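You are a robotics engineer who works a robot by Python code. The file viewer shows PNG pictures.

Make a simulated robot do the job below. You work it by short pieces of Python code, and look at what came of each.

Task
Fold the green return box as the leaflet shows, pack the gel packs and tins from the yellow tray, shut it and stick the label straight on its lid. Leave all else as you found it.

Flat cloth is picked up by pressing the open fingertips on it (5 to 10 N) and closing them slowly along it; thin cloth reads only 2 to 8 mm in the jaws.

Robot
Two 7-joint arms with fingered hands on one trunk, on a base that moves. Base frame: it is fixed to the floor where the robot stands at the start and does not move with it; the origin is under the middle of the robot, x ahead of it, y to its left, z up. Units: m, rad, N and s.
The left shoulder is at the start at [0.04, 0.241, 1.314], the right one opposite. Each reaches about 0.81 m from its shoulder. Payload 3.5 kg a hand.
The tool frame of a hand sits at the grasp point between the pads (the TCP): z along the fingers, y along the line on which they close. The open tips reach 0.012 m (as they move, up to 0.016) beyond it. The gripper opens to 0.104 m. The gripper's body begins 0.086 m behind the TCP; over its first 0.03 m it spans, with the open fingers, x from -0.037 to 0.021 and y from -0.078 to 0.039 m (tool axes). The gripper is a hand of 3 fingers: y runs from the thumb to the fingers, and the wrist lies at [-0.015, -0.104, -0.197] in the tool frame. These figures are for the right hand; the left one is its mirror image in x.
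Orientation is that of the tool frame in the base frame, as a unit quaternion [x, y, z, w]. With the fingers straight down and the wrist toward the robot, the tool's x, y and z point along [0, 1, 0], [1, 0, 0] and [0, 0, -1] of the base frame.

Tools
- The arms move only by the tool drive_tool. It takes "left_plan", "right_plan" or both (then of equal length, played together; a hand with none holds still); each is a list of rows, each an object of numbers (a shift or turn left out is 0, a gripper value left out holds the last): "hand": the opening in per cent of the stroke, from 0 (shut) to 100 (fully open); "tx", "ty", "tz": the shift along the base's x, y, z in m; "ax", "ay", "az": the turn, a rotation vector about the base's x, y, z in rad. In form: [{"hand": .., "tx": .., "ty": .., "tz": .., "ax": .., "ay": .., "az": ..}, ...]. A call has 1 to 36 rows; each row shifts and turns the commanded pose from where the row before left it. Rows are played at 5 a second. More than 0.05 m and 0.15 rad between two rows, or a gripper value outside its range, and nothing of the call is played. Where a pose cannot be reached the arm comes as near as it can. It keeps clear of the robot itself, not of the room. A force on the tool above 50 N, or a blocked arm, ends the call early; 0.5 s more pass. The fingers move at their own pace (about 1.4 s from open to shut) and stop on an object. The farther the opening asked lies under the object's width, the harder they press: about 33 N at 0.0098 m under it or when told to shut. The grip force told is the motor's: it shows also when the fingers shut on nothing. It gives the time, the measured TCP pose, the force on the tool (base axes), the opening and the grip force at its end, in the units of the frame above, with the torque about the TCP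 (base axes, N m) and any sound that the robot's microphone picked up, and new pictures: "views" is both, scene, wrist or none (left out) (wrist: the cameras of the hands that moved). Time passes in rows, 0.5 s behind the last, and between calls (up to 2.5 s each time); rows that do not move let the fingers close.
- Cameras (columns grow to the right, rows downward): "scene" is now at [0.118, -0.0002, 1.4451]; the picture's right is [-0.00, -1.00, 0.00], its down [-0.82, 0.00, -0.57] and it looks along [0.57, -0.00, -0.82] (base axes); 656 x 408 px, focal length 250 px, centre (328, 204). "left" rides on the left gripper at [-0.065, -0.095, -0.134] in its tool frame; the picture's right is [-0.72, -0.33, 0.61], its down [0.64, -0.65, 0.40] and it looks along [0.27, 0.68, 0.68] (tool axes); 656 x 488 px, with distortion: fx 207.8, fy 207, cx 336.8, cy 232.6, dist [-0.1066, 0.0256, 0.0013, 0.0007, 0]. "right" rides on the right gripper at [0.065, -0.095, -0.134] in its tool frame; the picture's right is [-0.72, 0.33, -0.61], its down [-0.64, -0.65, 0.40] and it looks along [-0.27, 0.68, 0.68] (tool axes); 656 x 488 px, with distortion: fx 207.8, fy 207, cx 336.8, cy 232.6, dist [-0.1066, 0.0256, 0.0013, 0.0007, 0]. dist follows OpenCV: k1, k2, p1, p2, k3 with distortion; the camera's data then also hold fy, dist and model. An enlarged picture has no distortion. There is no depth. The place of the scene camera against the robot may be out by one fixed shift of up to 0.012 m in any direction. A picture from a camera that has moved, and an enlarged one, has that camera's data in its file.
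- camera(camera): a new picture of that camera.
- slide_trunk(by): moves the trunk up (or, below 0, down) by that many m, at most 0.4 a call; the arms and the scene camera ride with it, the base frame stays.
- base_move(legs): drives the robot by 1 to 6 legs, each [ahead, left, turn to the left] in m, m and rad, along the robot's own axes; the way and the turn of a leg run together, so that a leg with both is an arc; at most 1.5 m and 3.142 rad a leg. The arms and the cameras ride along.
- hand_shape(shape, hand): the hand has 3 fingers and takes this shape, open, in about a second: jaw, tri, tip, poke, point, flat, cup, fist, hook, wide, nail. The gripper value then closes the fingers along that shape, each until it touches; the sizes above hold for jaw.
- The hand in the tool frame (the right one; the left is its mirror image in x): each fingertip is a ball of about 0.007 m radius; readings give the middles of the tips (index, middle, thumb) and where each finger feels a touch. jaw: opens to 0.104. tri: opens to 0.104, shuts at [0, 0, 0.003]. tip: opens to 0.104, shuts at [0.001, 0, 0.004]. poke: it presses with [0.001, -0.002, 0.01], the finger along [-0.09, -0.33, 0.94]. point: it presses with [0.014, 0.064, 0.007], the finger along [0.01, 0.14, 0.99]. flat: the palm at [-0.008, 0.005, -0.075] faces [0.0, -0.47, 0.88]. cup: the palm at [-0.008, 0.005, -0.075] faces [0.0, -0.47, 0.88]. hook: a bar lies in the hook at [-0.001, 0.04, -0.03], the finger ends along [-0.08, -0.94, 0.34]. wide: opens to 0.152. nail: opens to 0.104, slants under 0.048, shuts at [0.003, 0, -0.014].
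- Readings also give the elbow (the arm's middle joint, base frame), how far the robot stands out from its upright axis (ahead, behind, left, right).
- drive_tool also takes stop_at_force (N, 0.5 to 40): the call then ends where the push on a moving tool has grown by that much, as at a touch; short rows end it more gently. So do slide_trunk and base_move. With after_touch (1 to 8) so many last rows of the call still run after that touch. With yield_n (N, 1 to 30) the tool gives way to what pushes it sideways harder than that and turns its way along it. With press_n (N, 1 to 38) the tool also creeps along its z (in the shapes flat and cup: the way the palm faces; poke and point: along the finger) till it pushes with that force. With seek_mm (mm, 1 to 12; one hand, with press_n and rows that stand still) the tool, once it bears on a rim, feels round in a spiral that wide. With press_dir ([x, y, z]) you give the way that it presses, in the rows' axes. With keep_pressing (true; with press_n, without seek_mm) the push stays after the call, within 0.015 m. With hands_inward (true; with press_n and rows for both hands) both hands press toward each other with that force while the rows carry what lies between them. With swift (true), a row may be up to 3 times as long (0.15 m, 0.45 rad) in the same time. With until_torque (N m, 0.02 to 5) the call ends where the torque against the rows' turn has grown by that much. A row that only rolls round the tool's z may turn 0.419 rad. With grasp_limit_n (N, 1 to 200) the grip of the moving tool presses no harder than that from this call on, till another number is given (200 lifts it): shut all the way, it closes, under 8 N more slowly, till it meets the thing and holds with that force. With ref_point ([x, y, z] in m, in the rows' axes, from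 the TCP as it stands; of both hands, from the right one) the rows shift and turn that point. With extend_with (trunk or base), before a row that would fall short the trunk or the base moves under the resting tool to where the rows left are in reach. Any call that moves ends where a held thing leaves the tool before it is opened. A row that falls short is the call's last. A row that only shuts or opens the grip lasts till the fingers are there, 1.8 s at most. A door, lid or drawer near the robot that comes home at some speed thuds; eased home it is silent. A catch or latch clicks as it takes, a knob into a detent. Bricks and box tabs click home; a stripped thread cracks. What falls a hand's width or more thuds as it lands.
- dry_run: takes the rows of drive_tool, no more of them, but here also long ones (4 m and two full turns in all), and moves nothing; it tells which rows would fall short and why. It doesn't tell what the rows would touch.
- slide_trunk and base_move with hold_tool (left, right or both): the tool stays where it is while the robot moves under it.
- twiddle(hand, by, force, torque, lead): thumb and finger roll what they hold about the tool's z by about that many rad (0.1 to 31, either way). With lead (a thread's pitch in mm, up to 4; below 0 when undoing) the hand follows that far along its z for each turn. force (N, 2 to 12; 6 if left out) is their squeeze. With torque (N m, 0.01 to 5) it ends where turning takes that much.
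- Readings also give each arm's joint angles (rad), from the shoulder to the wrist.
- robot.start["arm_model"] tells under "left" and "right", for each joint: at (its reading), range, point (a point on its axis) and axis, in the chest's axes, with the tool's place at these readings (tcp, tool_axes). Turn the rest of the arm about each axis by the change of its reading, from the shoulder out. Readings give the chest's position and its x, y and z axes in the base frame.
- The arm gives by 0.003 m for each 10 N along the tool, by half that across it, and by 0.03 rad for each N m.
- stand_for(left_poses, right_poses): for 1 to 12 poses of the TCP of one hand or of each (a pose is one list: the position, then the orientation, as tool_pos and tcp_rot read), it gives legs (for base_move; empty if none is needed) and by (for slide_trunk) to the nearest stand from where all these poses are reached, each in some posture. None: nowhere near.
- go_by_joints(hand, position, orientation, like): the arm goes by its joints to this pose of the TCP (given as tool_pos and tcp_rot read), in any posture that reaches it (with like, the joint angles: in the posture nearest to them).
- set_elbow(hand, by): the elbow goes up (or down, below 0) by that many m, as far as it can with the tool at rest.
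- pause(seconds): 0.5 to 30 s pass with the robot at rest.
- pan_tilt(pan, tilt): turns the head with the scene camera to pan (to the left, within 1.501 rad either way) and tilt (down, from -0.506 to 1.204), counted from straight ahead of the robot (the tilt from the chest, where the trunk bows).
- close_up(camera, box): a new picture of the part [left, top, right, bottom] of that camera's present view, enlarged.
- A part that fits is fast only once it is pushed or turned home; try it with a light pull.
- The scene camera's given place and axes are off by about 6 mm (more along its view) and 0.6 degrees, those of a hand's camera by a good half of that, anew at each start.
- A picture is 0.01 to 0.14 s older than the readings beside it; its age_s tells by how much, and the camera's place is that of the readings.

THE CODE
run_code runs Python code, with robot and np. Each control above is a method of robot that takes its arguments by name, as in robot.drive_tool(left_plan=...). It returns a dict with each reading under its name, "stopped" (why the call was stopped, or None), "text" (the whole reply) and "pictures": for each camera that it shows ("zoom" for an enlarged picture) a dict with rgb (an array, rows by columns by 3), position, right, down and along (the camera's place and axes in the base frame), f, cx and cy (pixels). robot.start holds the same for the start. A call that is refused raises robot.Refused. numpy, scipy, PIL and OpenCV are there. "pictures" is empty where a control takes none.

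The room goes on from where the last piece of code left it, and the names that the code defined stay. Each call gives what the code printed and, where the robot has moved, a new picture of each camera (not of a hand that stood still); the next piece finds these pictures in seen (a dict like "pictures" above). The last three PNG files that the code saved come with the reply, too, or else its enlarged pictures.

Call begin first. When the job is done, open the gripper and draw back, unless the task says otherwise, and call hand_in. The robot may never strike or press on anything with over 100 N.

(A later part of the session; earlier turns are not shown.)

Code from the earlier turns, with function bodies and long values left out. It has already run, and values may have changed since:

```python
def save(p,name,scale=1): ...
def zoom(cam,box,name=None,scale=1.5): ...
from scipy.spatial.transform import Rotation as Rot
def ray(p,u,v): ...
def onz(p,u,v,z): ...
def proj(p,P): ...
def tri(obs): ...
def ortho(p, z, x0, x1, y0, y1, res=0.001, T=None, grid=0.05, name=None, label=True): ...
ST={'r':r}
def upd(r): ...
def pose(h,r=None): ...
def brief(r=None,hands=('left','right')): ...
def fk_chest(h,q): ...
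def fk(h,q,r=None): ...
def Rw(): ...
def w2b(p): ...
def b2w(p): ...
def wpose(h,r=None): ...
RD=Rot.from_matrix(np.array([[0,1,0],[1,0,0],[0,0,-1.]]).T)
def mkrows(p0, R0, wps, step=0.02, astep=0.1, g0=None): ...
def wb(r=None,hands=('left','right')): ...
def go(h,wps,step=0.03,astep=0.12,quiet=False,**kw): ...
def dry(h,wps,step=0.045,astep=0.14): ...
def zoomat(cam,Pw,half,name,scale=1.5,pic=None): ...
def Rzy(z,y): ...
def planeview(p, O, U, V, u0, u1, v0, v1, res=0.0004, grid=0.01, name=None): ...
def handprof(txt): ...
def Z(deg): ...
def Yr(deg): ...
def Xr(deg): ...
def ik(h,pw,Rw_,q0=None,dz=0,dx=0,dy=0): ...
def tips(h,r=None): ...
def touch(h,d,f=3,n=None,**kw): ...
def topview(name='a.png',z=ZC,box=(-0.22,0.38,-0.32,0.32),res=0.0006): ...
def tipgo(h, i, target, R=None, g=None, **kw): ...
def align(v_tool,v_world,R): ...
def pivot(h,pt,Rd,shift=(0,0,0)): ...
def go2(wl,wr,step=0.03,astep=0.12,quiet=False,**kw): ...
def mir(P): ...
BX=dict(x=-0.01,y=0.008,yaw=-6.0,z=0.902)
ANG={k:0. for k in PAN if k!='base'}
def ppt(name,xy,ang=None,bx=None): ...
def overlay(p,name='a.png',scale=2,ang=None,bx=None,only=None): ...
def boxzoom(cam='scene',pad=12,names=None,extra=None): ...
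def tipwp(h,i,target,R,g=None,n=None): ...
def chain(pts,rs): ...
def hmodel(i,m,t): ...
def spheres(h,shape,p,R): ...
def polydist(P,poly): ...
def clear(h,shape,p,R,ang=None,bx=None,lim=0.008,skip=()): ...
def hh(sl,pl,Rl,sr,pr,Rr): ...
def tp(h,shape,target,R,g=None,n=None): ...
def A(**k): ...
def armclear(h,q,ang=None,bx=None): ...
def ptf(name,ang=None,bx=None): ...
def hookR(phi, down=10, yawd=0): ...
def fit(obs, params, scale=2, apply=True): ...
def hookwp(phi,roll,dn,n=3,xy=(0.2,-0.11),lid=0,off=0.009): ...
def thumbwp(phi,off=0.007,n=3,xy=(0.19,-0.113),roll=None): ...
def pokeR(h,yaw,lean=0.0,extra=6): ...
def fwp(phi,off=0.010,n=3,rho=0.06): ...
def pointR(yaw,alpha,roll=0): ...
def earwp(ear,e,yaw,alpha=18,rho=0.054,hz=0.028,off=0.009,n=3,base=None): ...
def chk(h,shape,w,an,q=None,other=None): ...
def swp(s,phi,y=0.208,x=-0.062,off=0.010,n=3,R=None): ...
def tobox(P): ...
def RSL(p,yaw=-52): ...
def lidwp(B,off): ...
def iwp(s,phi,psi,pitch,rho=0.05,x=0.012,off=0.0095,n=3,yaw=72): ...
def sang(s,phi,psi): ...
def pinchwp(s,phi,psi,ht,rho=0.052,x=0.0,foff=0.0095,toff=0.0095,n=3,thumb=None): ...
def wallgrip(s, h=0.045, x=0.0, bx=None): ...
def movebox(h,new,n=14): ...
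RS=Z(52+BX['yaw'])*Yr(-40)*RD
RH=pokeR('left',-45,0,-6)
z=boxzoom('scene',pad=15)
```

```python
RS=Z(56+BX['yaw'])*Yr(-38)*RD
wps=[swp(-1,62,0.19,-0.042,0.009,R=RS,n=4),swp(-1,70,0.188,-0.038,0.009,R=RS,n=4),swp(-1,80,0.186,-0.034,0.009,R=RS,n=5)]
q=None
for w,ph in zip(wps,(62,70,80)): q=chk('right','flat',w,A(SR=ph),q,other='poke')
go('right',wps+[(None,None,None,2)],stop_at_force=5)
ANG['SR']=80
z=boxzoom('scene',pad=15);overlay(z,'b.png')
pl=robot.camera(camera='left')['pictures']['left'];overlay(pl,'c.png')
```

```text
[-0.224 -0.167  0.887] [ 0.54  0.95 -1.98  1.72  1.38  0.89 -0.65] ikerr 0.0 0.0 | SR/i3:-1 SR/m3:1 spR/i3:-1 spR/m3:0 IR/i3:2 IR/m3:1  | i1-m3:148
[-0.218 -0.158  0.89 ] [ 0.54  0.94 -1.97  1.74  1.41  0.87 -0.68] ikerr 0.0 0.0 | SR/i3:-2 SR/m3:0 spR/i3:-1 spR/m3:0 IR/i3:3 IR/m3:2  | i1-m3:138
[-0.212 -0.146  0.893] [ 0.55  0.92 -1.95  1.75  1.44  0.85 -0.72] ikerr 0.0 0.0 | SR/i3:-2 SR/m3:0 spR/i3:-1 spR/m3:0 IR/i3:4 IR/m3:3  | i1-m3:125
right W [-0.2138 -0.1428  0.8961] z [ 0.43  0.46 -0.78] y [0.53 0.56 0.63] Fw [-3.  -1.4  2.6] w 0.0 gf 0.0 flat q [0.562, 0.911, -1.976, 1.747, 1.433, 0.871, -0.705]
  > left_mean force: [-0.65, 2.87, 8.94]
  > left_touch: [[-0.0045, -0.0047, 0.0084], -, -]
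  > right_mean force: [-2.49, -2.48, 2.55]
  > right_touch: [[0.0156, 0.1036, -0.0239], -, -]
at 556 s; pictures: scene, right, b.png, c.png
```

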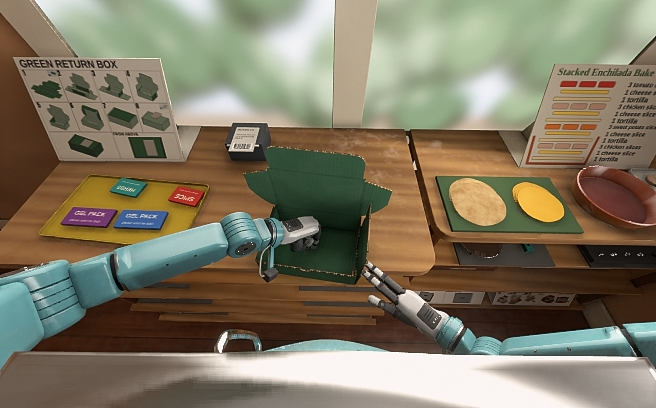

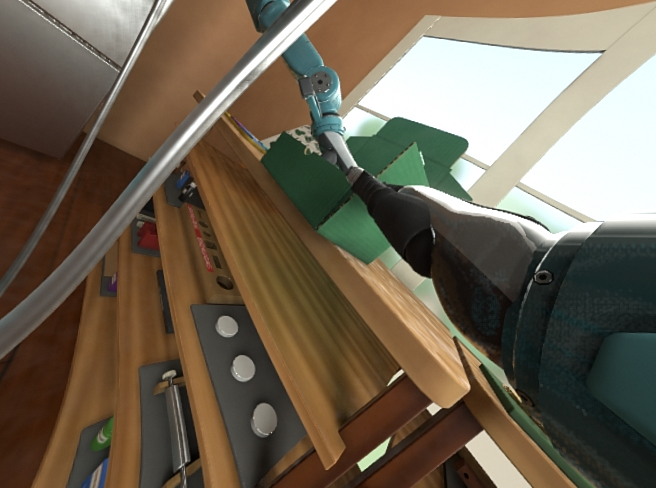

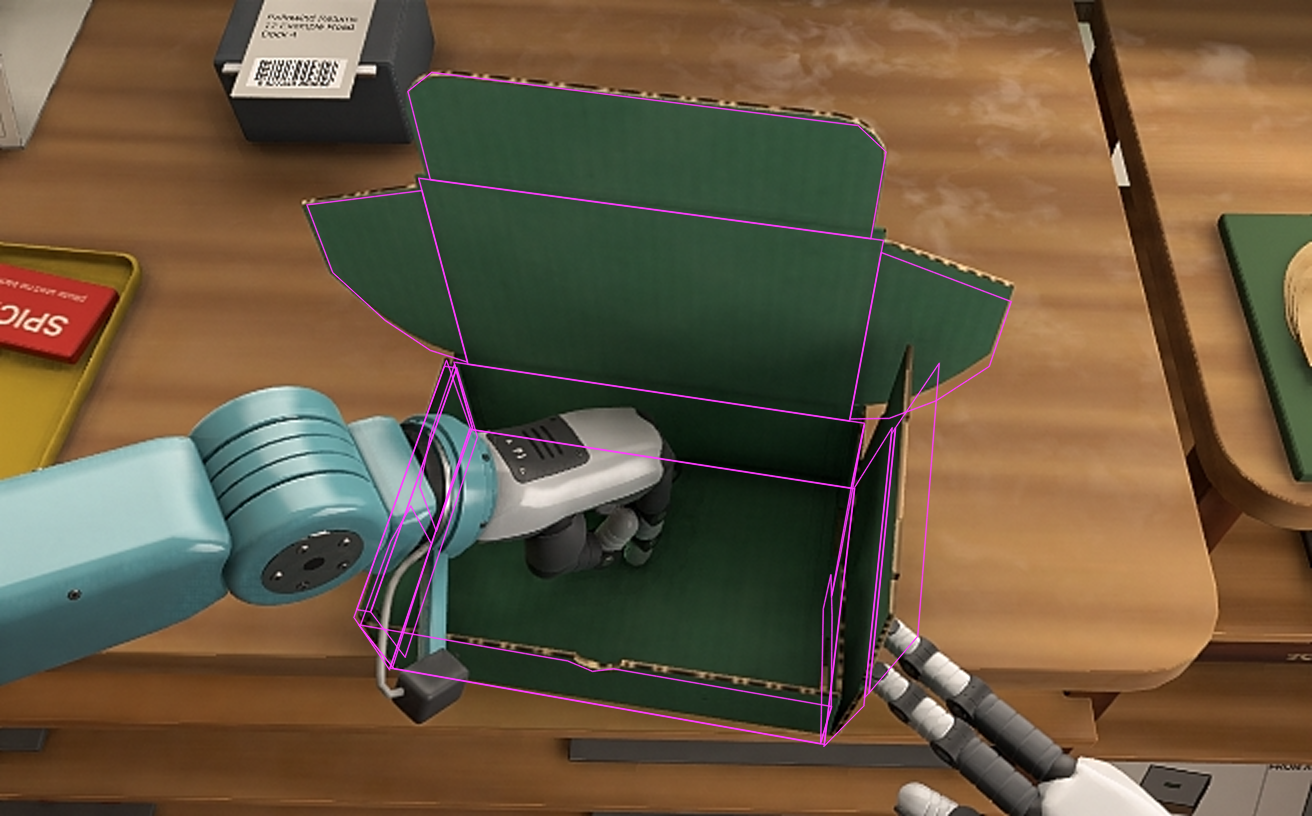

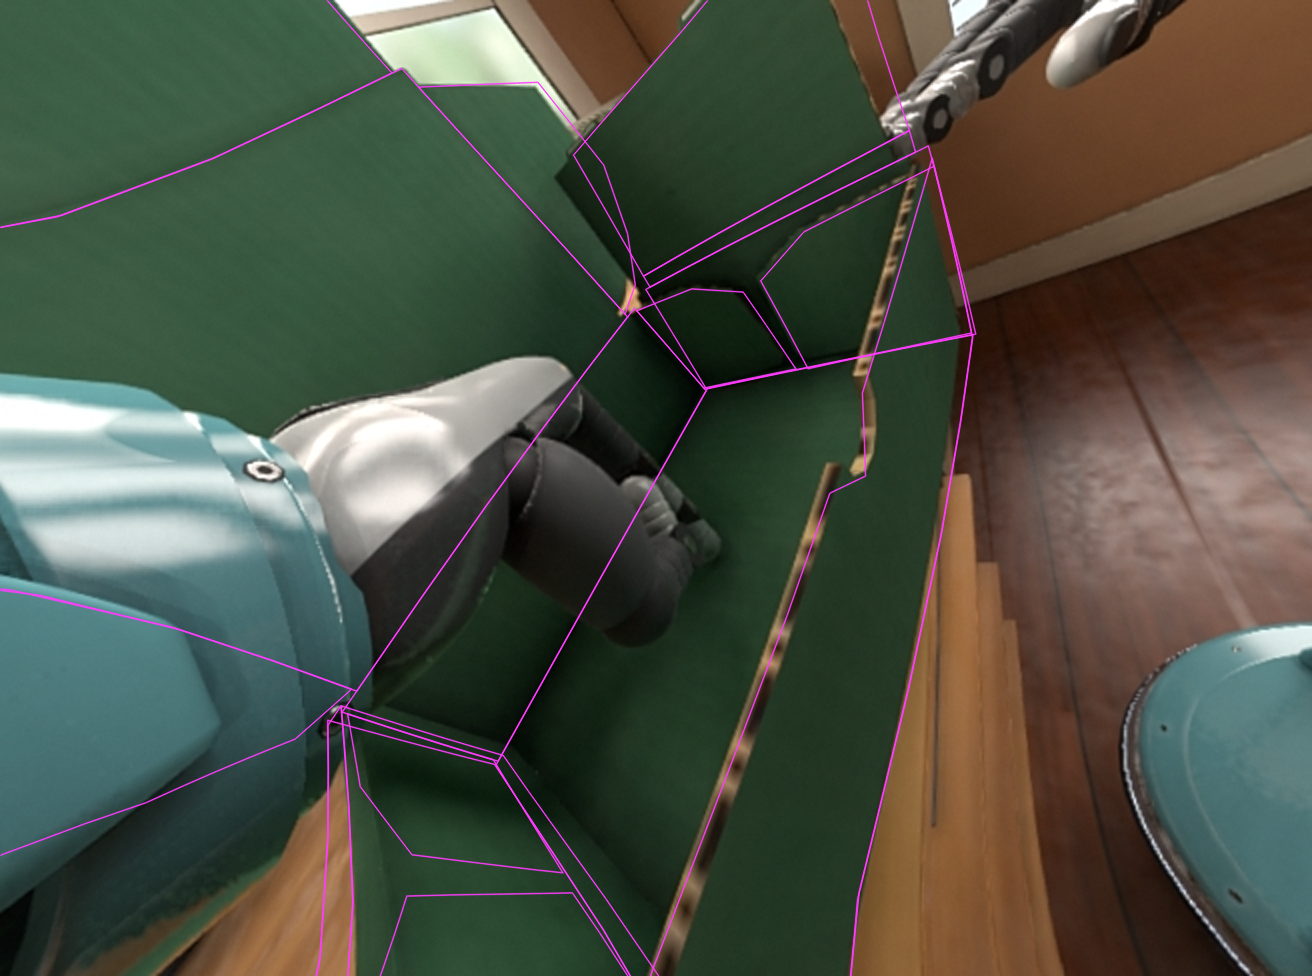

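```python
go('right',[swp(-1,65,0.186,-0.04,0.012,R=RS,n=3),swp(-1,48,0.186,-0.05,0.016,R=RS,n=3),swp(-1,36,0.19,-0.07,0.02,R=RS,n=3)],quiet=True)
p,R=wpose('right')
go('right',[(p+[-0.04,-0.04,0.0],R,None),(np.array([-0.26,-0.33,0.95]),Z(55)*Yr(-20)*RD,None),(np.array([-0.20,-0.36,1.0]),Z(60)*Yr(-5)*RD,None)])
p,R=wpose('left');go('left',[(p+[0,0,0.015],R,None,3)],quiet=True)
ANG['SR']=52
z=boxzoom('scene',pad=15);overlay(z,'b.png')
pr=robot.camera(camera='right')['pictures']['right'];overlay(pr,'c.png')
```

```text
right W [-0.1955 -0.3622  1.0032] z [ 0.04  0.07 -1.  ] y [0.5  0.86 0.08] Fw [ 0.2  0.6 -1. ] w 0.0003 gf 0.1 flat q [0.798, 1.635, -1.559, 2.046, -0.927, 0.365, 1.77]
  > left_touch: [[-0.006, -0.0079, 0.0065], -, -]
at 562 s; pictures: scene, right, left, b.png, c.png
```

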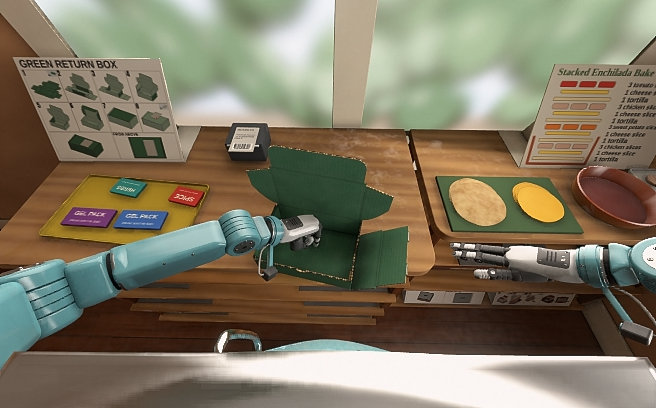

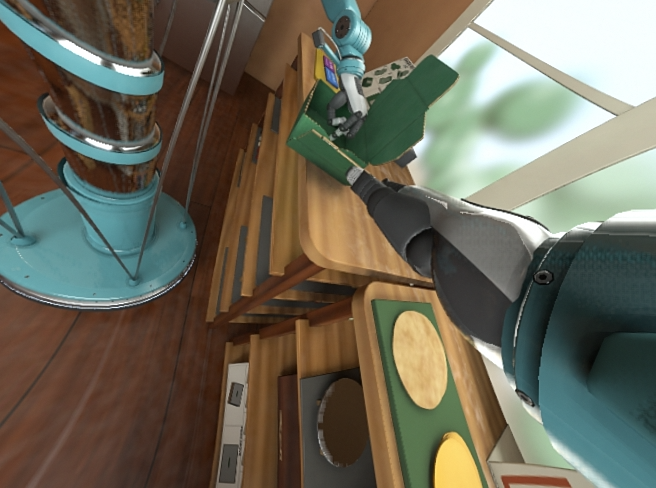

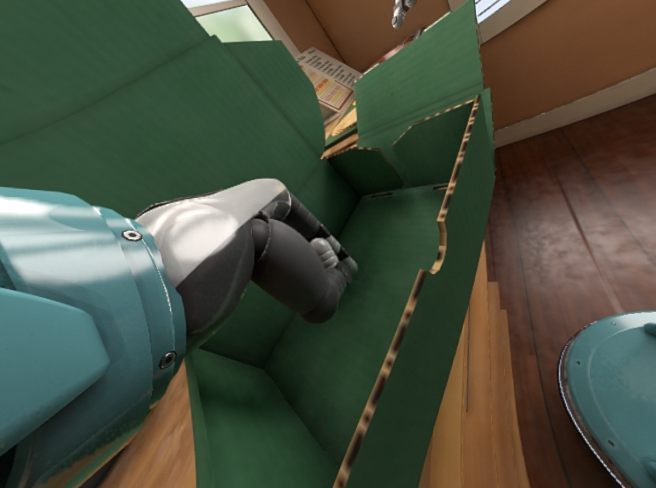

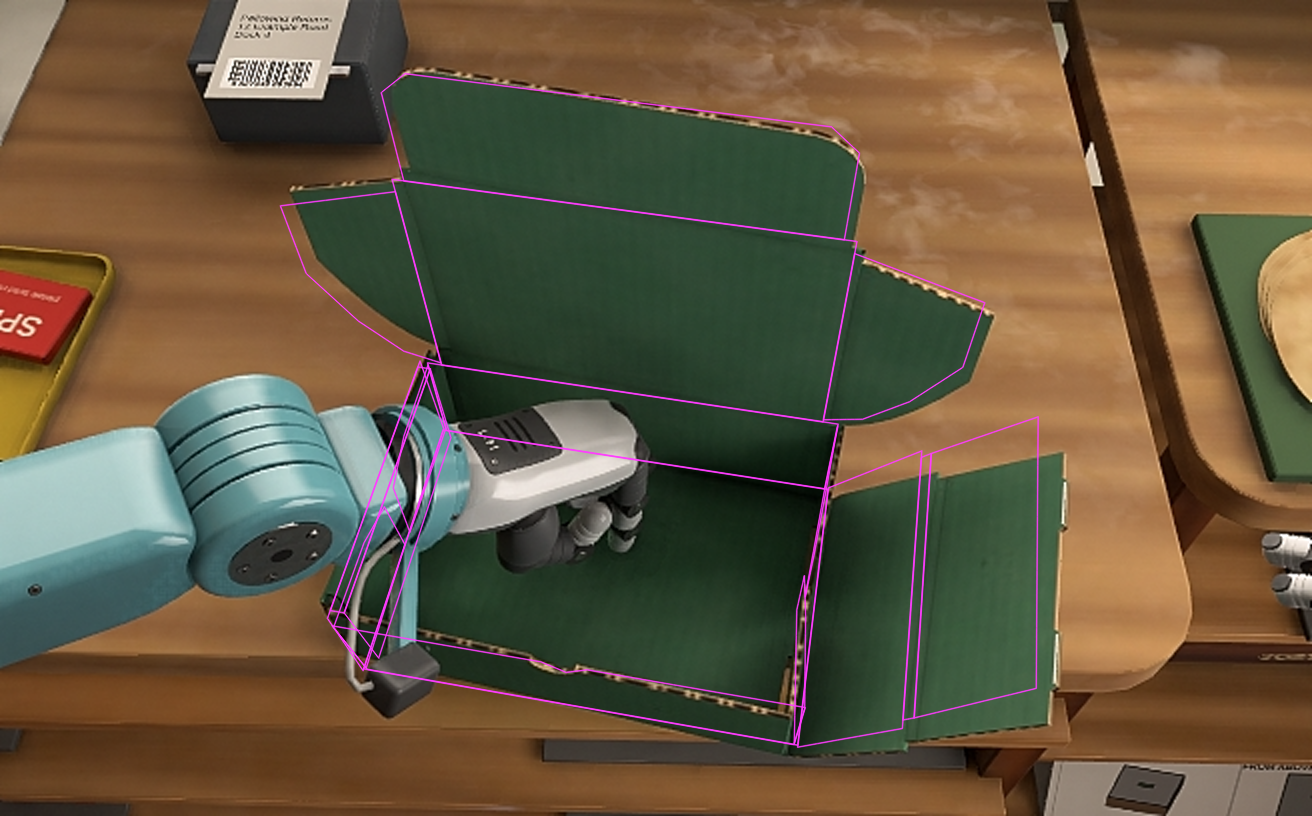

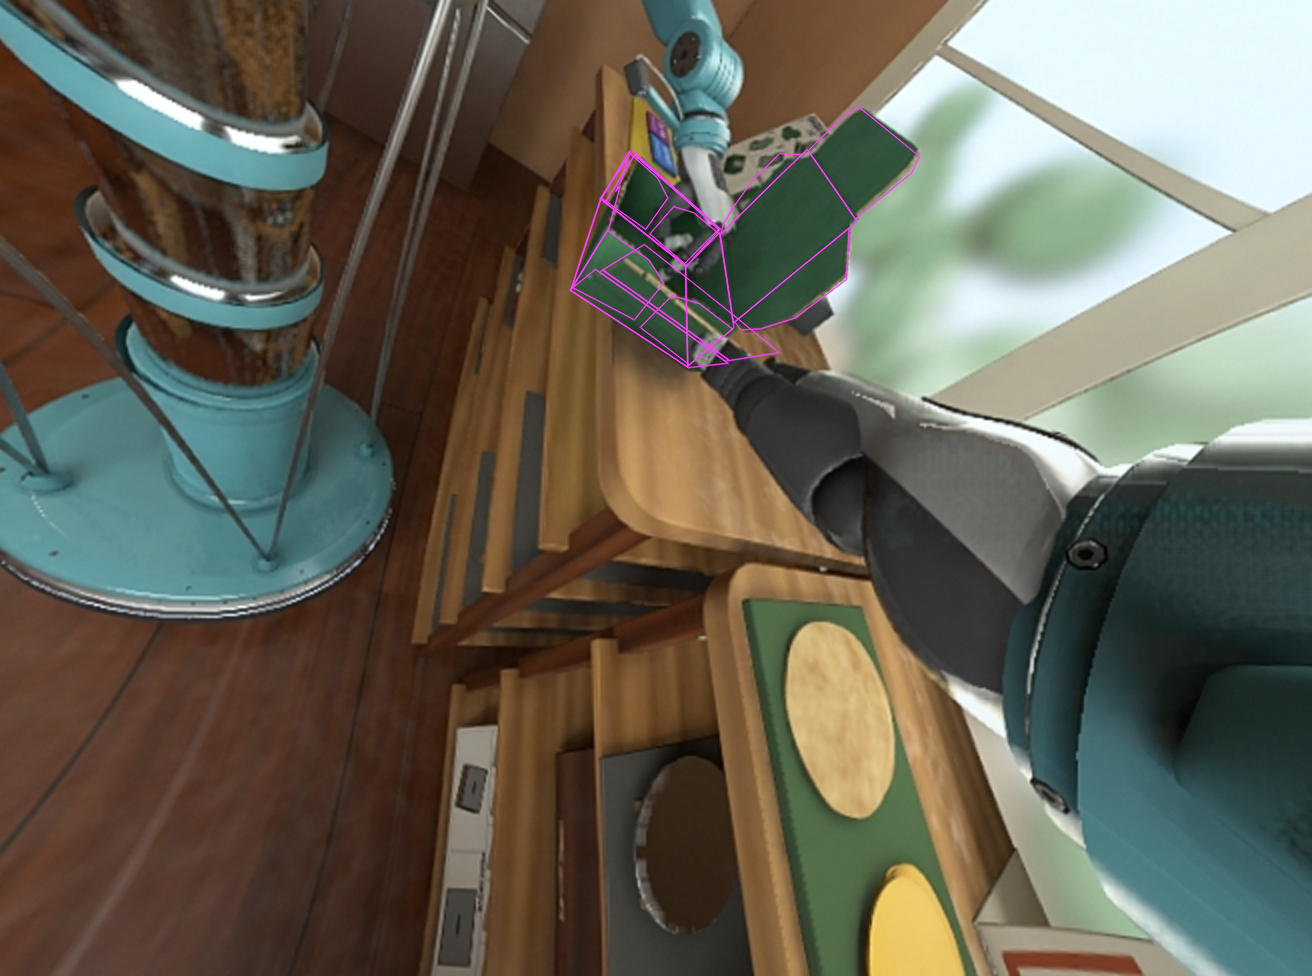

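```python
fit([(z,'IR',(0.068,-0.263),(1062,453)),(z,'IR',(-0.068,-0.263),(1050,724)),(z,'F',(-0.1455,-0.113),(793,717)),(z,'lid',(0.287,-0.105),(863,251)),(z,'lid',(0.287,0.105),(402,170)),(z,'F',(-0.1455,0.113),(325,607)),(z,'base',(-0.074,-0.115),(792,754)),(z,'B',(0.143,-0.113),(842,428))],['x','y','yaw','F','B','SR'])
overlay(z,'b.png');print(tobox(tips('left')).round(4))
for lean in (0,0.15,0.3):
  R=pokeR('left',-35,lean,-6)
  for x in (0.05,0.06,0.066):
    w=tp('left','poke',ppt('base',[x,-0.04,0.02]),R);print(lean,x,end=' ');chk('left','poke',w,ANG)
```

```text
{'x': -0.0972, 'y': 0.0282, 'yaw': -12.4223, 'F': 86.9434, 'B': 88.056, 'SR': 45.1288} res px [ 2. -2. -0. -0. -0. -2. -0. -1.  1. -0.  2.  3. -5. -1.  0.  4.]
[[ 0.0157 -0.0036  0.0177]
 [ 0.013   0.0176  0.0638]
 [ 0.0045  0.0041  0.0597]]
0 0.05 [-0.059 -0.017  0.925] [ 0.55  0.46 -1.17  1.62  0.52 -0.57  0.3 ] ikerr 0.0 0.0 | B/m1:-8 B/m2:-7 lid/m1:-7 lid/m2:1 lid/palm:-1  | 
0 0.06 [-0.049 -0.019  0.925] [ 0.58  0.44 -1.19  1.58  0.55 -0.56  0.29] ikerr 0.0 0.0 | B/i1:3 B/i2:4 B/i3:4 B/m1:0 B/m2:-7 B/m3:5 lid/i1:3 lid/i2:5 lid/m1:-8 lid/m2:3 lid/palm:-11  | 
0 0.066 [-0.044 -0.021  0.925] [ 0.6   0.43 -1.19  1.55  0.57 -0.55  0.28] ikerr 0.0 0.0 | B/i1:-3 B/i2:-2 B/i3:-2 B/m1:6 B/m2:-6 B/m3:-1 lid/i1:-3 lid/i2:0 lid/m1:-4 lid/m2:5 lid/palm:-15  | 
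0.15 0.05 [-0.06  -0.017  0.924] [ 0.43  0.45 -1.08  1.64  0.36 -0.46  0.24] ikerr 0.0 0.0 | B/m1:-4 B/m2:-3 lid/m1:-1 lid/m2:-1  | 
0.15 0.06 [-0.05  -0.019  0.924] [ 0.46  0.44 -1.1   1.6   0.39 -0.45  0.23] ikerr 0.0 0.0 | B/i2:7 B/i3:7 B/m1:-6 B/m2:-8 lid/m1:-8 lid/m2:-2 lid/palm:2  | 
0.15 0.066 [-0.044 -0.021  0.924] [ 0.48  0.43 -1.11  1.58  0.41 -0.44  0.23] ikerr 0.0 0.0 | B/i1:4 B/i2:1 B/i3:1 B/m1:0 B/m2:-7 B/m3:4 lid/i1:5 lid/i2:5 lid/m1:-8 lid/m2:1 lid/palm:-4  | 
0.3 0.05 [-0.06  -0.017  0.924] [ 0.3   0.43 -0.99  1.63  0.27 -0.33  0.13] ikerr 0.0 0.0 | B/m1:3 B/m2:4 lid/m1:3 lid/m2:4  | 
0.3 0.06 [-0.05  -0.019  0.924] [ 0.34  0.42 -1.    1.6   0.29 -0.32  0.12] ikerr 0.0 0.0 | B/i3:8 B/m1:-7 B/m2:-6 lid/m1:-6 lid/m2:-5  | 
0.3 0.066 [-0.044 -0.02   0.924] [ 0.36  0.41 -1.01  1.57  0.3  -0.32  0.12] ikerr 0.0 0.0 | B/i2:3 B/i3:2 B/m1:-5 B/m2:-8 lid/m1:-8 lid/m2:-4  |
at 562 s; pictures: b.png
```

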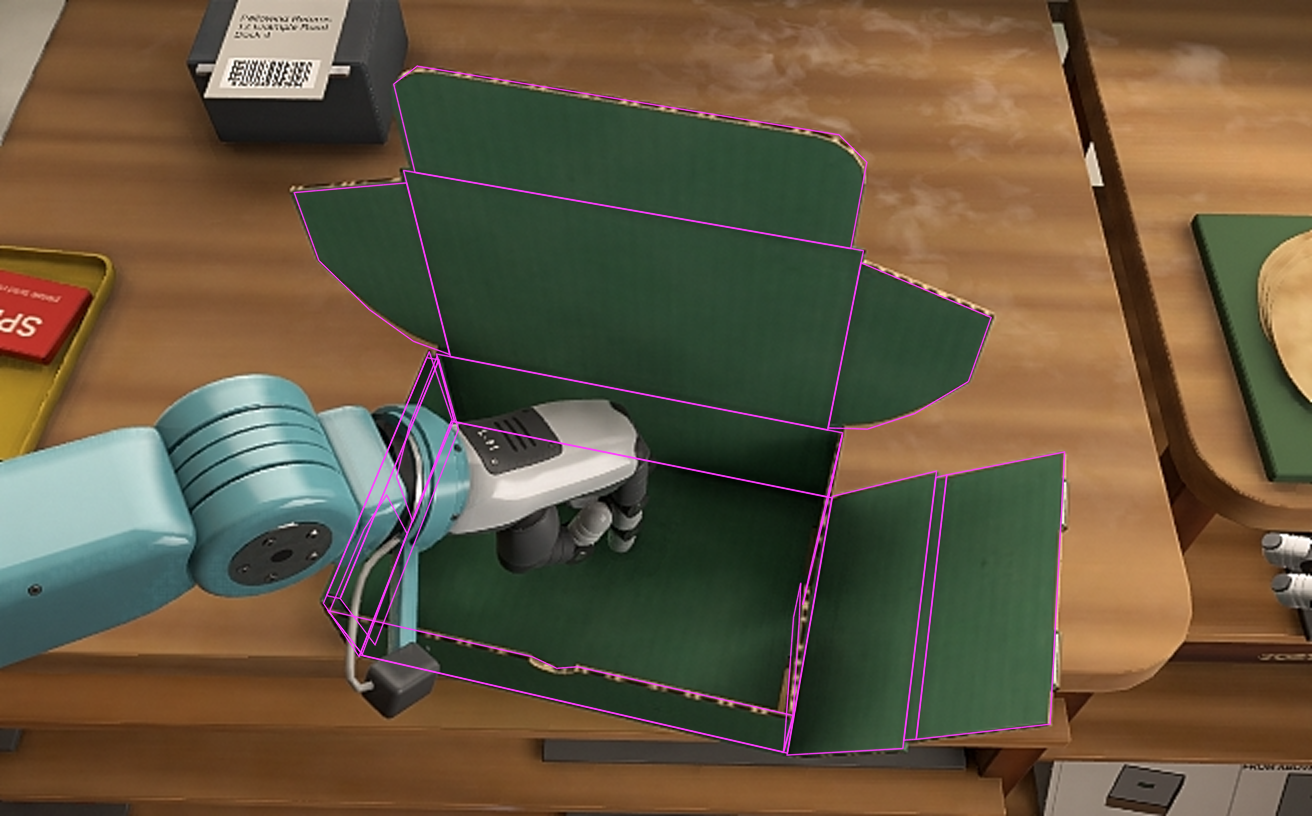

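```python
def camd(h,w):
    s=1 if h=='right' else -1
    c=w[0]+w[1].apply([0.068*s,-0.103,-0.142]);return round(float(np.hypot(c[0]+0.465,c[1]+0.017)),3),round(float(c[2]),2)
RH=pokeR('left',-40,0,-6)
wl=tp('left','poke',ppt('base',[0.01,0.04,0.007]),RH);chk('left','poke',wl,ANG)
SEQB=[(45,0,-8),(55,0,-5),(65,0,-3),(78,3,0),(89,10,3),(90,25,5),(90,40,8),(90,55,12),(90,70,16),(90,85,22),(90,100,27),(90,112,32),(90,122,35),(90,132,37)]
q=None
for ph,ps,pi in SEQB:
    w=iwp(-1,ph,ps,pi,yaw=78);print(ph,ps,camd('right',w),hh('poke',wl[0],wl[1],'flat',w[0],w[1]),end=' ');q=chk('right','flat',w,sang(-1,ph,ps),q)
print(clear('left','poke',wl[0],wl[1],sang(-1,90,90),lim=0.04))
```

```text
[-0.081  0.07   0.912] [ 0.64  0.74 -1.35  1.68  0.83 -0.34  0.1 ] ikerr 0.0 0.0 | base/i3:0 table/i3:2  | 
45 0 (0.376, 1.08) i1-m3:234 [-0.183 -0.27   0.956] [ 0.85  1.36 -1.69  2.02 -1.28  0.23  2.07] ikerr 0.0 0.0 | IR/i2:3 IR/i3:2 IR/m2:0 IR/m3:0  | 
55 0 (0.361, 1.11) i1-m3:217 [-0.18  -0.256  0.977] [ 0.87  1.35 -1.63  2.11 -1.74  0.33  2.59] ikerr 0.0 0.0 | IR/i2:5 IR/i3:2 IR/m2:3 IR/m3:0  | 
65 0 (0.345, 1.13) i1-m3:199 [-0.177 -0.239  0.993] [ 0.89  1.33 -1.58  2.18 -1.93  0.44  2.83] ikerr 0.0 0.0 | IR/i2:8 IR/i3:3 IR/m2:5 IR/m3:0  | 
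78 3 (0.321, 1.15) i1-m3:171 [-0.171 -0.21   1.011] [ 0.72  1.23 -1.29  2.24 -2.06  0.68  3.  ] ikerr 0.0 0.0 | IR/i3:5 IR/m3:0  | 
89 10 (0.298, 1.17) palm-m3:140 [-0.164 -0.18   1.021] [ 0.41  1.   -0.85  2.26 -2.14  1.04  3.  ] ikerr 0.0 0.0 | IR/i3:7 IR/m3:1  | 
90 25 (0.287, 1.17) palm-m3:123 [-0.161 -0.164  1.023] [ 0.37  0.87 -0.77  2.25 -2.2   1.21  3.  ] ikerr 0.0 0.0 | IR/i3:8 IR/m3:1  | 
90 40 (0.278, 1.18) palm-m3:109 [-0.158 -0.151  1.023] [ 0.37  0.74 -0.73  2.23 -2.26  1.37  3.  ] ikerr 0.0 0.0 | IR/m3:1  | 
90 55 (0.27, 1.18) i1-m3:96 [-0.155 -0.14   1.022] [ 0.39  0.61 -0.72  2.19 -2.32  1.52  3.  ] ikerr 0.0 0.0 | IR/m3:1  | 
90 70 (0.265, 1.18) i1-m3:86 [-0.153 -0.13   1.018] [ 0.42  0.52 -0.74  2.14 -2.38  1.63  3.  ] ikerr 0.0 0.0 | IR/m3:1  | 
90 85 (0.262, 1.19) i1-m3:80 [-0.151 -0.122  1.015] [ 0.46  0.41 -0.76  2.07 -2.44  1.77  3.  ] ikerr 0.0 0.0 | IR/m3:1  | 
90 100 (0.261, 1.18) i1-m3:78 [-0.149 -0.118  1.01 ] [ 0.49  0.34 -0.8   1.99 -2.49  1.84  3.  ] ikerr 0.0 0.0 | IR/m3:1  | 
90 112 (0.263, 1.18) i1-m3:78 [-0.148 -0.115  1.007] [ 0.52  0.28 -0.83  1.92 -2.52  1.91  3.  ] ikerr 0.0 0.0 | IR/m3:1  | 
90 122 (0.264, 1.18) i1-m3:81 [-0.148 -0.116  1.003] [ 0.54  0.26 -0.85  1.87 -2.54  1.94  3.  ] ikerr 0.0 0.0 | IR/m3:1  | 
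90 132 (0.266, 1.17) i1-m2:85 [-0.148 -0.118  0.998] [ 0.55  0.25 -0.87  1.84 -2.55  1.95  3.  ] ikerr 0.0 0.0 | IR/m3:1  | 
base/i2:17 base/i3:0 base/m1:40 base/m2:33 base/m3:34 base/t1:40 base/t2:27 base/t3:28 F/t1:28 F/t2:33 F/palm:40 F/wrist:36 B/m1:30 B/m2:30 lid/m1:34 lid/m2:37 lid/palm:37 eFL/t1:27 eFL/t2:32 eFL/palm:30 eFL/wrist:32 SL/t1:29 SL/t2:35 SL/palm:27 SL/wrist:28 spL/t1:22 spL/t2:33 spL/palm:23 spL/wrist:26 IL/m3:37 IL/t1:20 IL/t2:26 IL/palm:24 IL/wrist:30 table/i3:2
at 562 s; pictures: none, as the robot has not moved
```

```python
q0=np.array(ST['r']['right_joint angles'])
tgtp=np.array([-0.20,-0.37,1.03]);tgtR=Z(62)*Yr(0)*RD
q1,e,ea=ik('right',tgtp,tgtR,[1.4,1.5,-2.2,2.2,1.24,-0.27,-0.36]);print(q1.round(2),e,ea)
def simj(h,q0,q1,shape,n=9,ang=None):
    for t in np.linspace(0,1,n):
        q=q0+(q1-q0)*t;p,M,_,_=fk(h,q);pw=b2w(p);R=Rw().inv()*Rot.from_matrix(M)
        C,r_,N=spheres(h,shape,pw,R);i=(C[:,2]-r_).argmin()
        print(round(t,2),pw.round(3),'low',N[i],C[i].round(3),'cam',camd(h,(pw,R)),clear(h,shape,pw,R,ang,lim=0.03))
simj('right',q0,q1,'flat')
q=q1
for ph,ps,pi in SEQB[::2]+SEQB[-1:]:
    w=iwp(-1,ph,ps,pi,yaw=78);print(ph,ps,end=' ');q=chk('right','flat',w,sang(-1,ph,ps),q)
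```

```text
[ 1.56  1.71 -2.13  2.11  1.87 -0.6  -1.04] 1.3127946270778246e-06 6.131182149047413e-05
0.0 [-0.198 -0.363  1.002] low m3 [-0.136 -0.279  1.027] cam (0.437, 1.13) 
0.12 [-0.159 -0.359  1.024] low m3 [-0.097 -0.281  1.063] cam (0.436, 1.13) 
0.25 [-0.127 -0.372  1.039] low i3 [-0.086 -0.294  1.081] cam (0.438, 1.13) 
0.38 [-0.109 -0.395  1.044] low i3 [-0.062 -0.318  1.084] cam (0.444, 1.13) 
0.5 [-0.107 -0.417  1.04 ] low i3 [-0.054 -0.341  1.073] cam (0.448, 1.13) 
0.62 [-0.121 -0.43   1.031] low i3 [-0.064 -0.353  1.054] cam (0.449, 1.14) 
0.75 [-0.146 -0.426  1.021] low i3 [-0.09  -0.347  1.036] cam (0.447, 1.15) 
0.88 [-0.174 -0.406  1.019] low m3 [-0.103 -0.326  1.03 ] cam (0.443, 1.16) 
1.0 [-0.2  -0.37  1.03] low m3 [-0.141 -0.282  1.047] cam (0.441, 1.17) 
45 0 [-0.183 -0.27   0.956] [ 1.16  1.33 -2.04  2.02  2.06 -0.16 -1.22] ikerr 0.0 0.0 | IR/i2:3 IR/i3:2 IR/m2:0 IR/m3:0  | 
65 0 [-0.177 -0.239  0.993] [ 1.1   1.32 -1.81  2.18  1.19 -0.39 -0.26] ikerr 0.0 0.0 | IR/i2:8 IR/i3:3 IR/m2:5 IR/m3:0  | 
89 10 [-0.164 -0.18   1.021] [ 1.14  1.12 -1.7   2.26  0.97 -0.71  0.14] ikerr 0.0 0.0 | IR/i3:7 IR/m3:1  | 
90 40 [-0.158 -0.151  1.023] [ 1.18  0.95 -1.69  2.23  0.96 -0.88  0.26] ikerr 0.0 0.0 | IR/m3:1  | 
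90 70 [-0.153 -0.13   1.018] [ 1.22  0.77 -1.7   2.14  1.01 -1.05  0.33] ikerr 0.0 0.0 | IR/m3:1  | 
90 100 [-0.149 -0.118  1.01 ] [ 1.27  0.58 -1.72  1.99  1.11 -1.23  0.35] ikerr 0.0 0.0 | IR/m3:1  | 
90 122 [-0.148 -0.116  1.003] [ 1.28  0.46 -1.75  1.87  1.18 -1.33  0.34] ikerr 0.0 0.0 | IR/m3:1  | 
90 132 [-0.148 -0.118  0.998] [ 1.28  0.44 -1.76  1.84  1.19 -1.35  0.33] ikerr 0.0 0.0 | IR/m3:1  |
at 562 s; pictures: none, as the robot has not moved
```

```python
def gbj(h,pw,R,like):
    r=upd(robot.go_by_joints(hand=h,position=w2b(pw).tolist(),orientation=(Rw()*R).as_quat().tolist(),like=[float(x) for x in like]));wb(r,(h,));return r
gbj('right',tgtp,tgtR,q1)
go('left',[tp('left','poke',ppt('base',[0.01,0.04,0.02]),RH),tp('left','poke',ppt('base',[0.01,0.04,0.011]),RH)],quiet=True,step=0.015)
go('left',[(None,None,None,8)],press_n=9,keep_pressing=True,press_dir=[0,0,-1])
w=iwp(-1,45,0,-8,yaw=78,off=0.028)
wpre=(w[0]+[-0.01,-0.045,0.01],w[1],None)
chk('right','flat',wpre,ANG);chk('right','flat',w,ANG)
go('right',[wpre,w,(None,None,None,1)],step=0.02)
print(tobox(tips('right')).round(4),tobox(tips('left'))[0])
z=boxzoom('scene',pad=15);overlay(z,'b.png')
```

```text
right W [-0.2002 -0.3701  1.0314] z [ 0. -0. -1.] y [0.47 0.88 0.  ] Fw [ 1.  -0.7  0.2] w 0.0003 gf 0.1 flat q [1.283, 1.707, -1.88, 2.121, 1.916, -0.562, -1.068]
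left W [-0.0813  0.0692  0.9114] z [ 0.07 -0.24 -0.97] y [ 0.6  -0.76  0.24] Fw [-0.8  0.9  6.6] w 0.0003 gf 0.0 poke q [0.621, 0.733, -1.328, 1.681, 0.836, -0.34, 0.072]
  > left_mean force: [-0.47, 0.31, 7.65]
  > left_touch: [[-0.003, 0.0032, 0.0102], -, -]
  > right_mean force: [0.09, -0.08, -0.06]
[-0.196 -0.328  0.953] [ 0.9   1.46 -1.79  1.92  2.52 -0.32 -1.78] ikerr 0.0 0.0 |   | 
[-0.186 -0.283  0.943] [ 0.88  1.35 -1.78  1.95  2.18 -0.21 -1.41] ikerr 0.0 0.0 |   | 
right W [-0.186  -0.2812  0.9413] z [ 0.06  0.13 -0.99] y [0.41 0.9  0.14] Fw [-0.3  0.  -0.7] w 0.0003 gf 0.1 flat q [1.127, 1.325, -2.053, 1.953, 2.431, -0.162, -1.616]
  > left_touch: [[-0.0037, 0.0043, 0.0111], -, -]
[[-0.0131 -0.2288  0.0772]
 [ 0.0111 -0.2257  0.0679]
 [-0.0496 -0.2634  0.0939]] [0.0064 0.0401 0.0076]
at 572 s; pictures: scene, right, left, b.png
```

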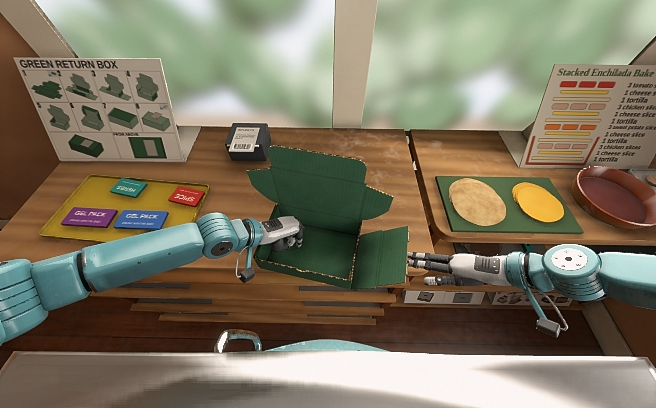

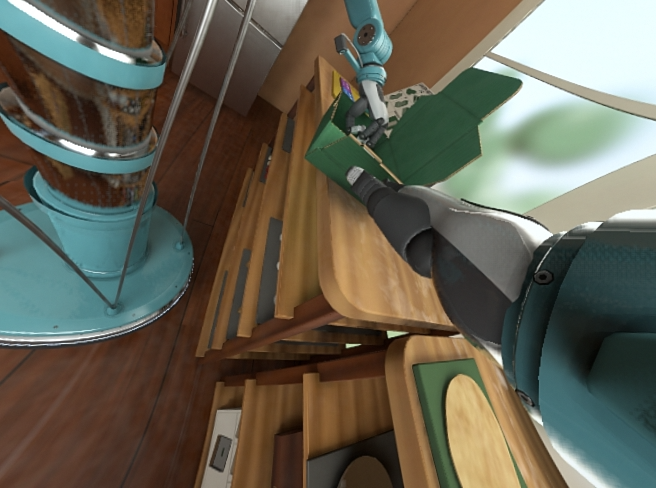

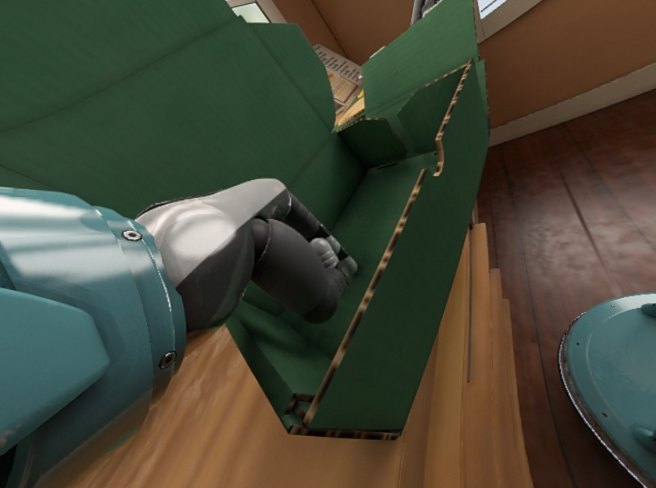

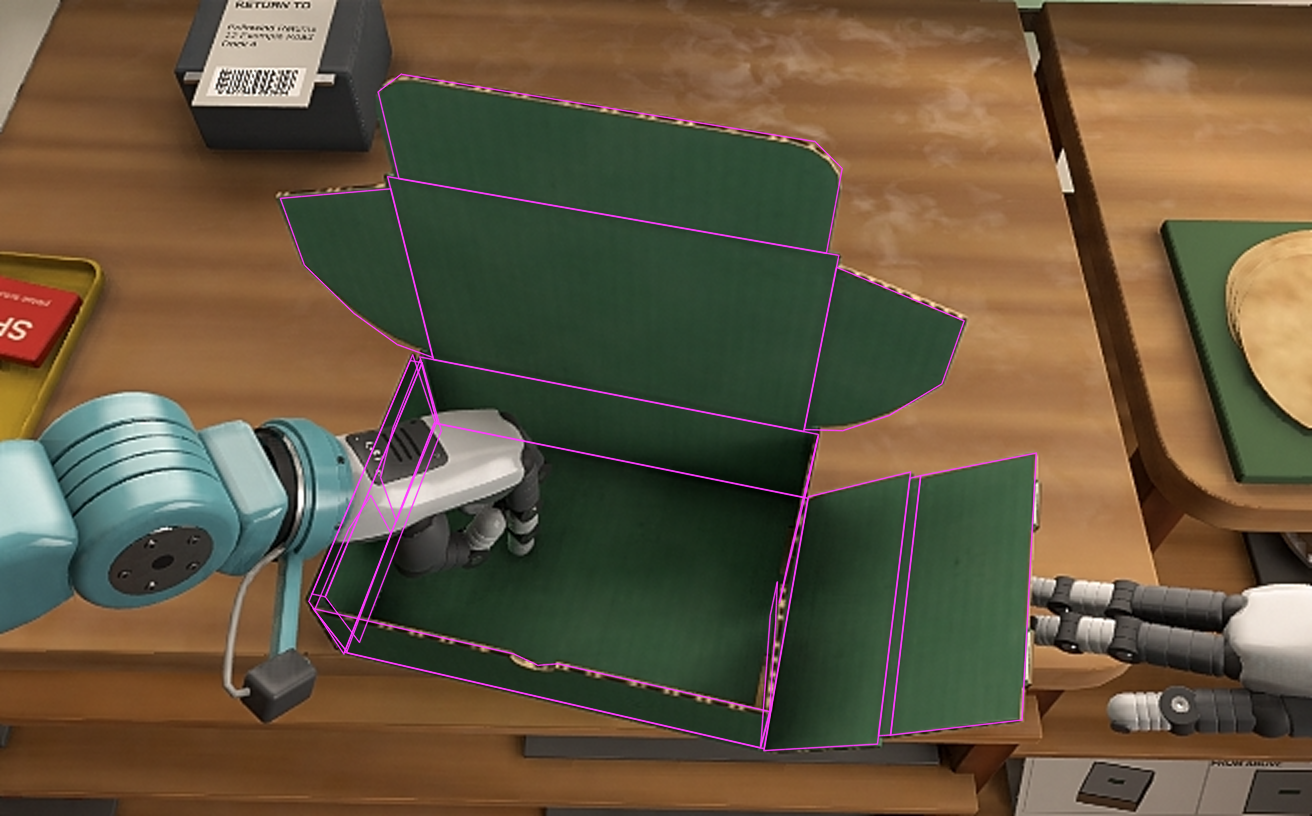

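```python
go('right',[iwp(-1,ph,ps,pi,yaw=78) for ph,ps,pi in SEQB[:7]]+[(None,None,None,2)])
ANG.update(sang(-1,90,40))
print(tobox(tips('right')).round(4),tobox(tips('left'))[0])
z=boxzoom('scene',pad=15);overlay(z,'b.png')
pl=robot.camera(camera='left')['pictures']['left'];overlay(pl,'c.png')
```

```text
right W [-0.158  -0.1528  1.0251] z [-0.06 -0.12 -0.99] y [ 0.41  0.9  -0.13] Fw [ 0.7 -1.3  0.8] w 0.0003 gf 0.0 flat q [0.784, 0.939, -1.237, 2.231, 0.958, -1.063, 0.086]
  > left_mean force: [-1.91, 1.05, 9.88]
  > left_touch: [[-0.0063, -0.0088, 0.007], -, -]
  > right_mean force: [0.6, -1.01, 0.79]
  > right_touch: [-, [-0.0054, 0.1143, -0.0192], -]
[[-0.012  -0.0908  0.1347]
 [ 0.012  -0.0869  0.1281]
 [-0.0472 -0.1194  0.162 ]] [-0.0044  0.046   0.0091]
at 578 s; pictures: scene, right, b.png, c.png
```

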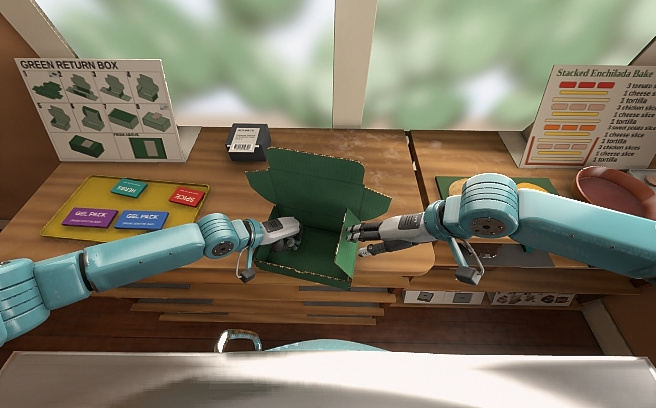

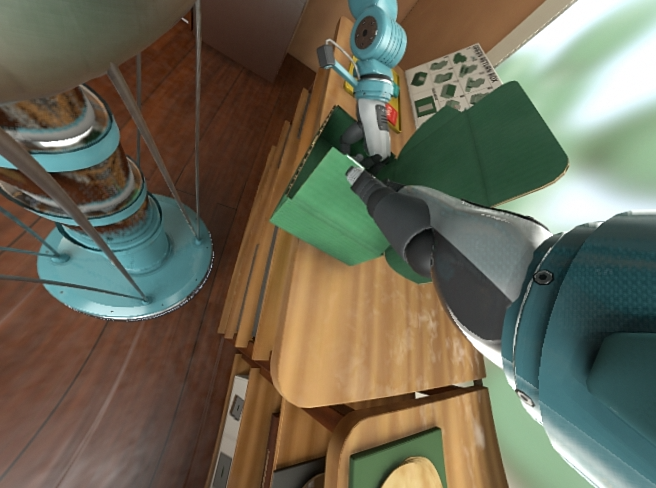

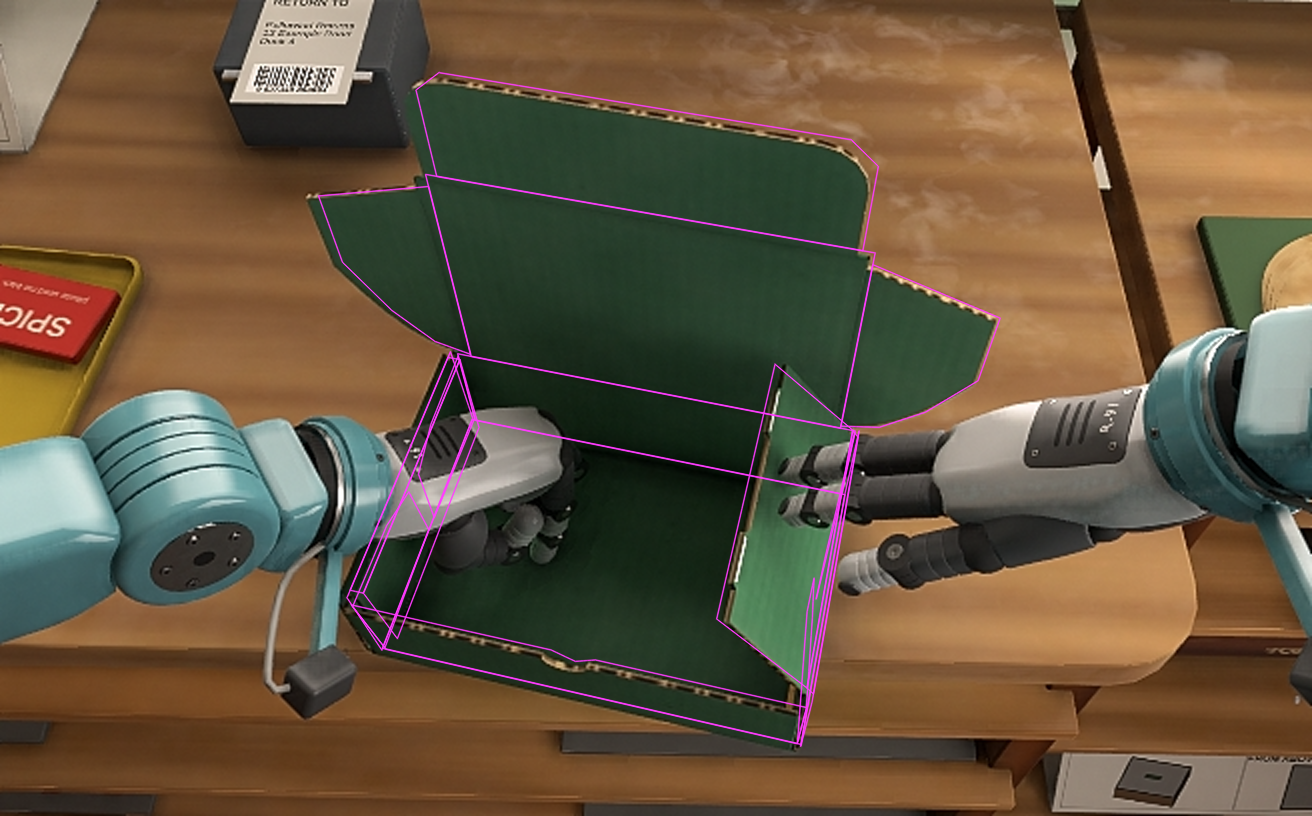

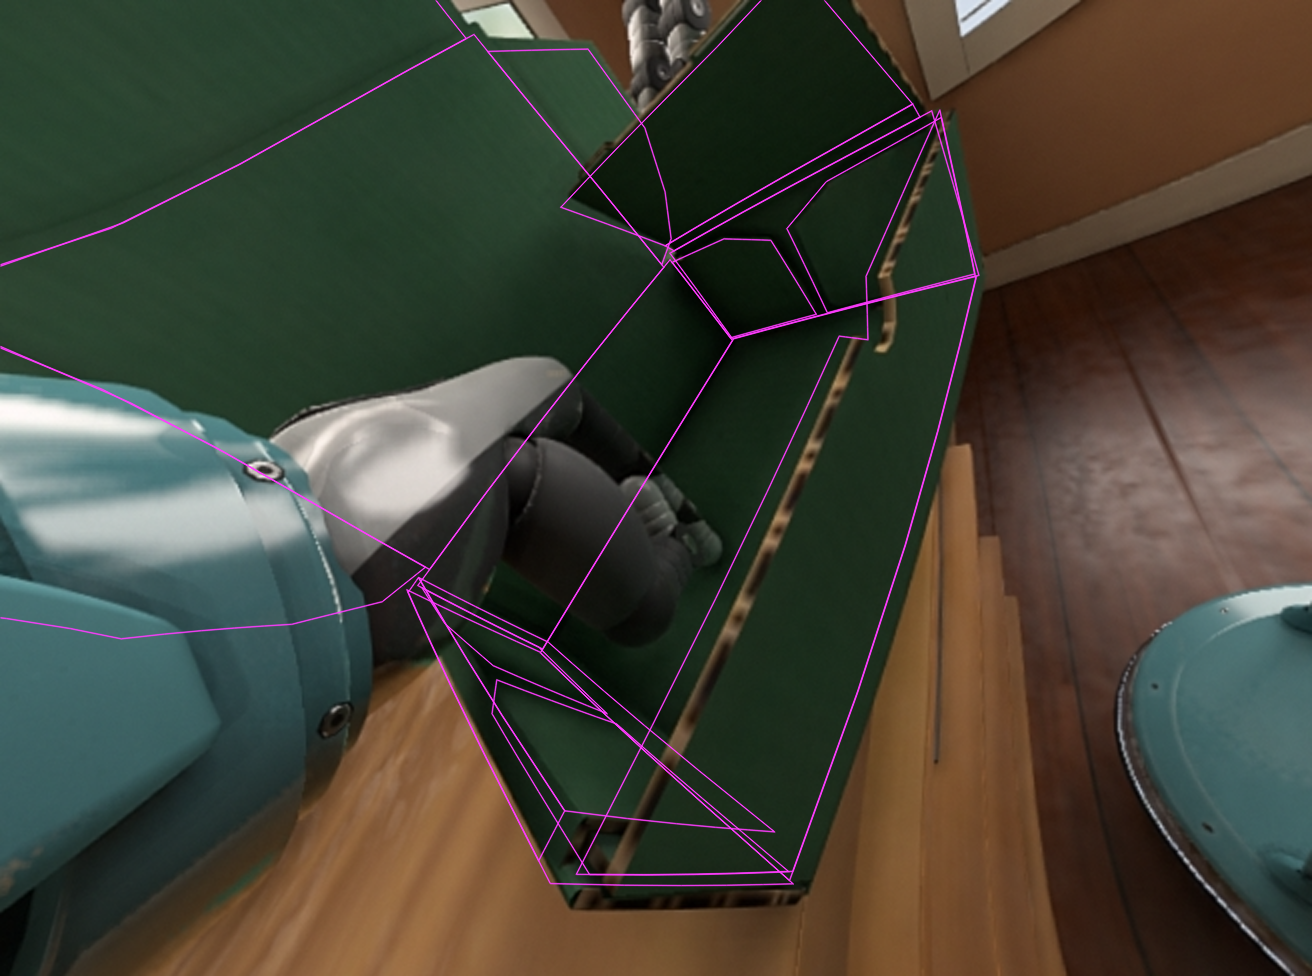

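```python
fit([(z,'F',(-0.1455,-0.113),(799,713)),(z,'lid',(0.287,-0.105),(868,256)),(z,'lid',(0.287,0.105),(416,176)),(z,'F',(-0.1455,0.113),(343,608)),(z,'base',(-0.074,-0.115),(797,749)),(z,'dL',(0.258,0.166),(308,197)),(z,'dR',(0.258,-0.166),(993,320))],['x','y','yaw','F','B'])
go('right',[iwp(-1,ph,ps,pi,yaw=78) for ph,ps,pi in SEQB[7:]]+[(None,None,None,2)])
ANG.update(sang(-1,90,130))
print(tobox(tips('right')).round(4),tobox(tips('left'))[0])
z=boxzoom('scene',pad=15);overlay(z,'b.png')
pl=robot.camera(camera='left')['pictures']['left'];overlay(pl,'c.png')
```

```text
{'x': -0.0996, 'y': 0.0316, 'yaw': -12.3432, 'F': 86.9614, 'B': 87.8634} res px [ 0. -1. -1. -1.  1.  1.  0.  1. -3. -1.  2.  1. -0.  0.]
right W [-0.1502 -0.1123  0.9974] z [-0.24 -0.55 -0.8 ] y [ 0.33  0.73 -0.6 ] Fw [-0.7  0.1  2.2] w 0.0003 gf 0.2 flat q [0.967, 0.428, -1.4, 1.831, 0.991, -1.606, 0.202]
  > left_mean force: [-2.32, 1.12, 8.89]
  > left_touch: [[-0.0056, -0.0075, 0.0066], -, -]
  > right_mean force: [-0.05, 1.01, 2.08]
  > right_touch: [-, [-0.0117, 0.1049, -0.0117], -]
[[-0.0118 -0.059   0.0575]
 [ 0.0122 -0.0607  0.0467]
 [-0.0434 -0.0703  0.0984]] [-0.0013  0.0433  0.0092]
at 584 s; pictures: scene, right, b.png, c.png
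```

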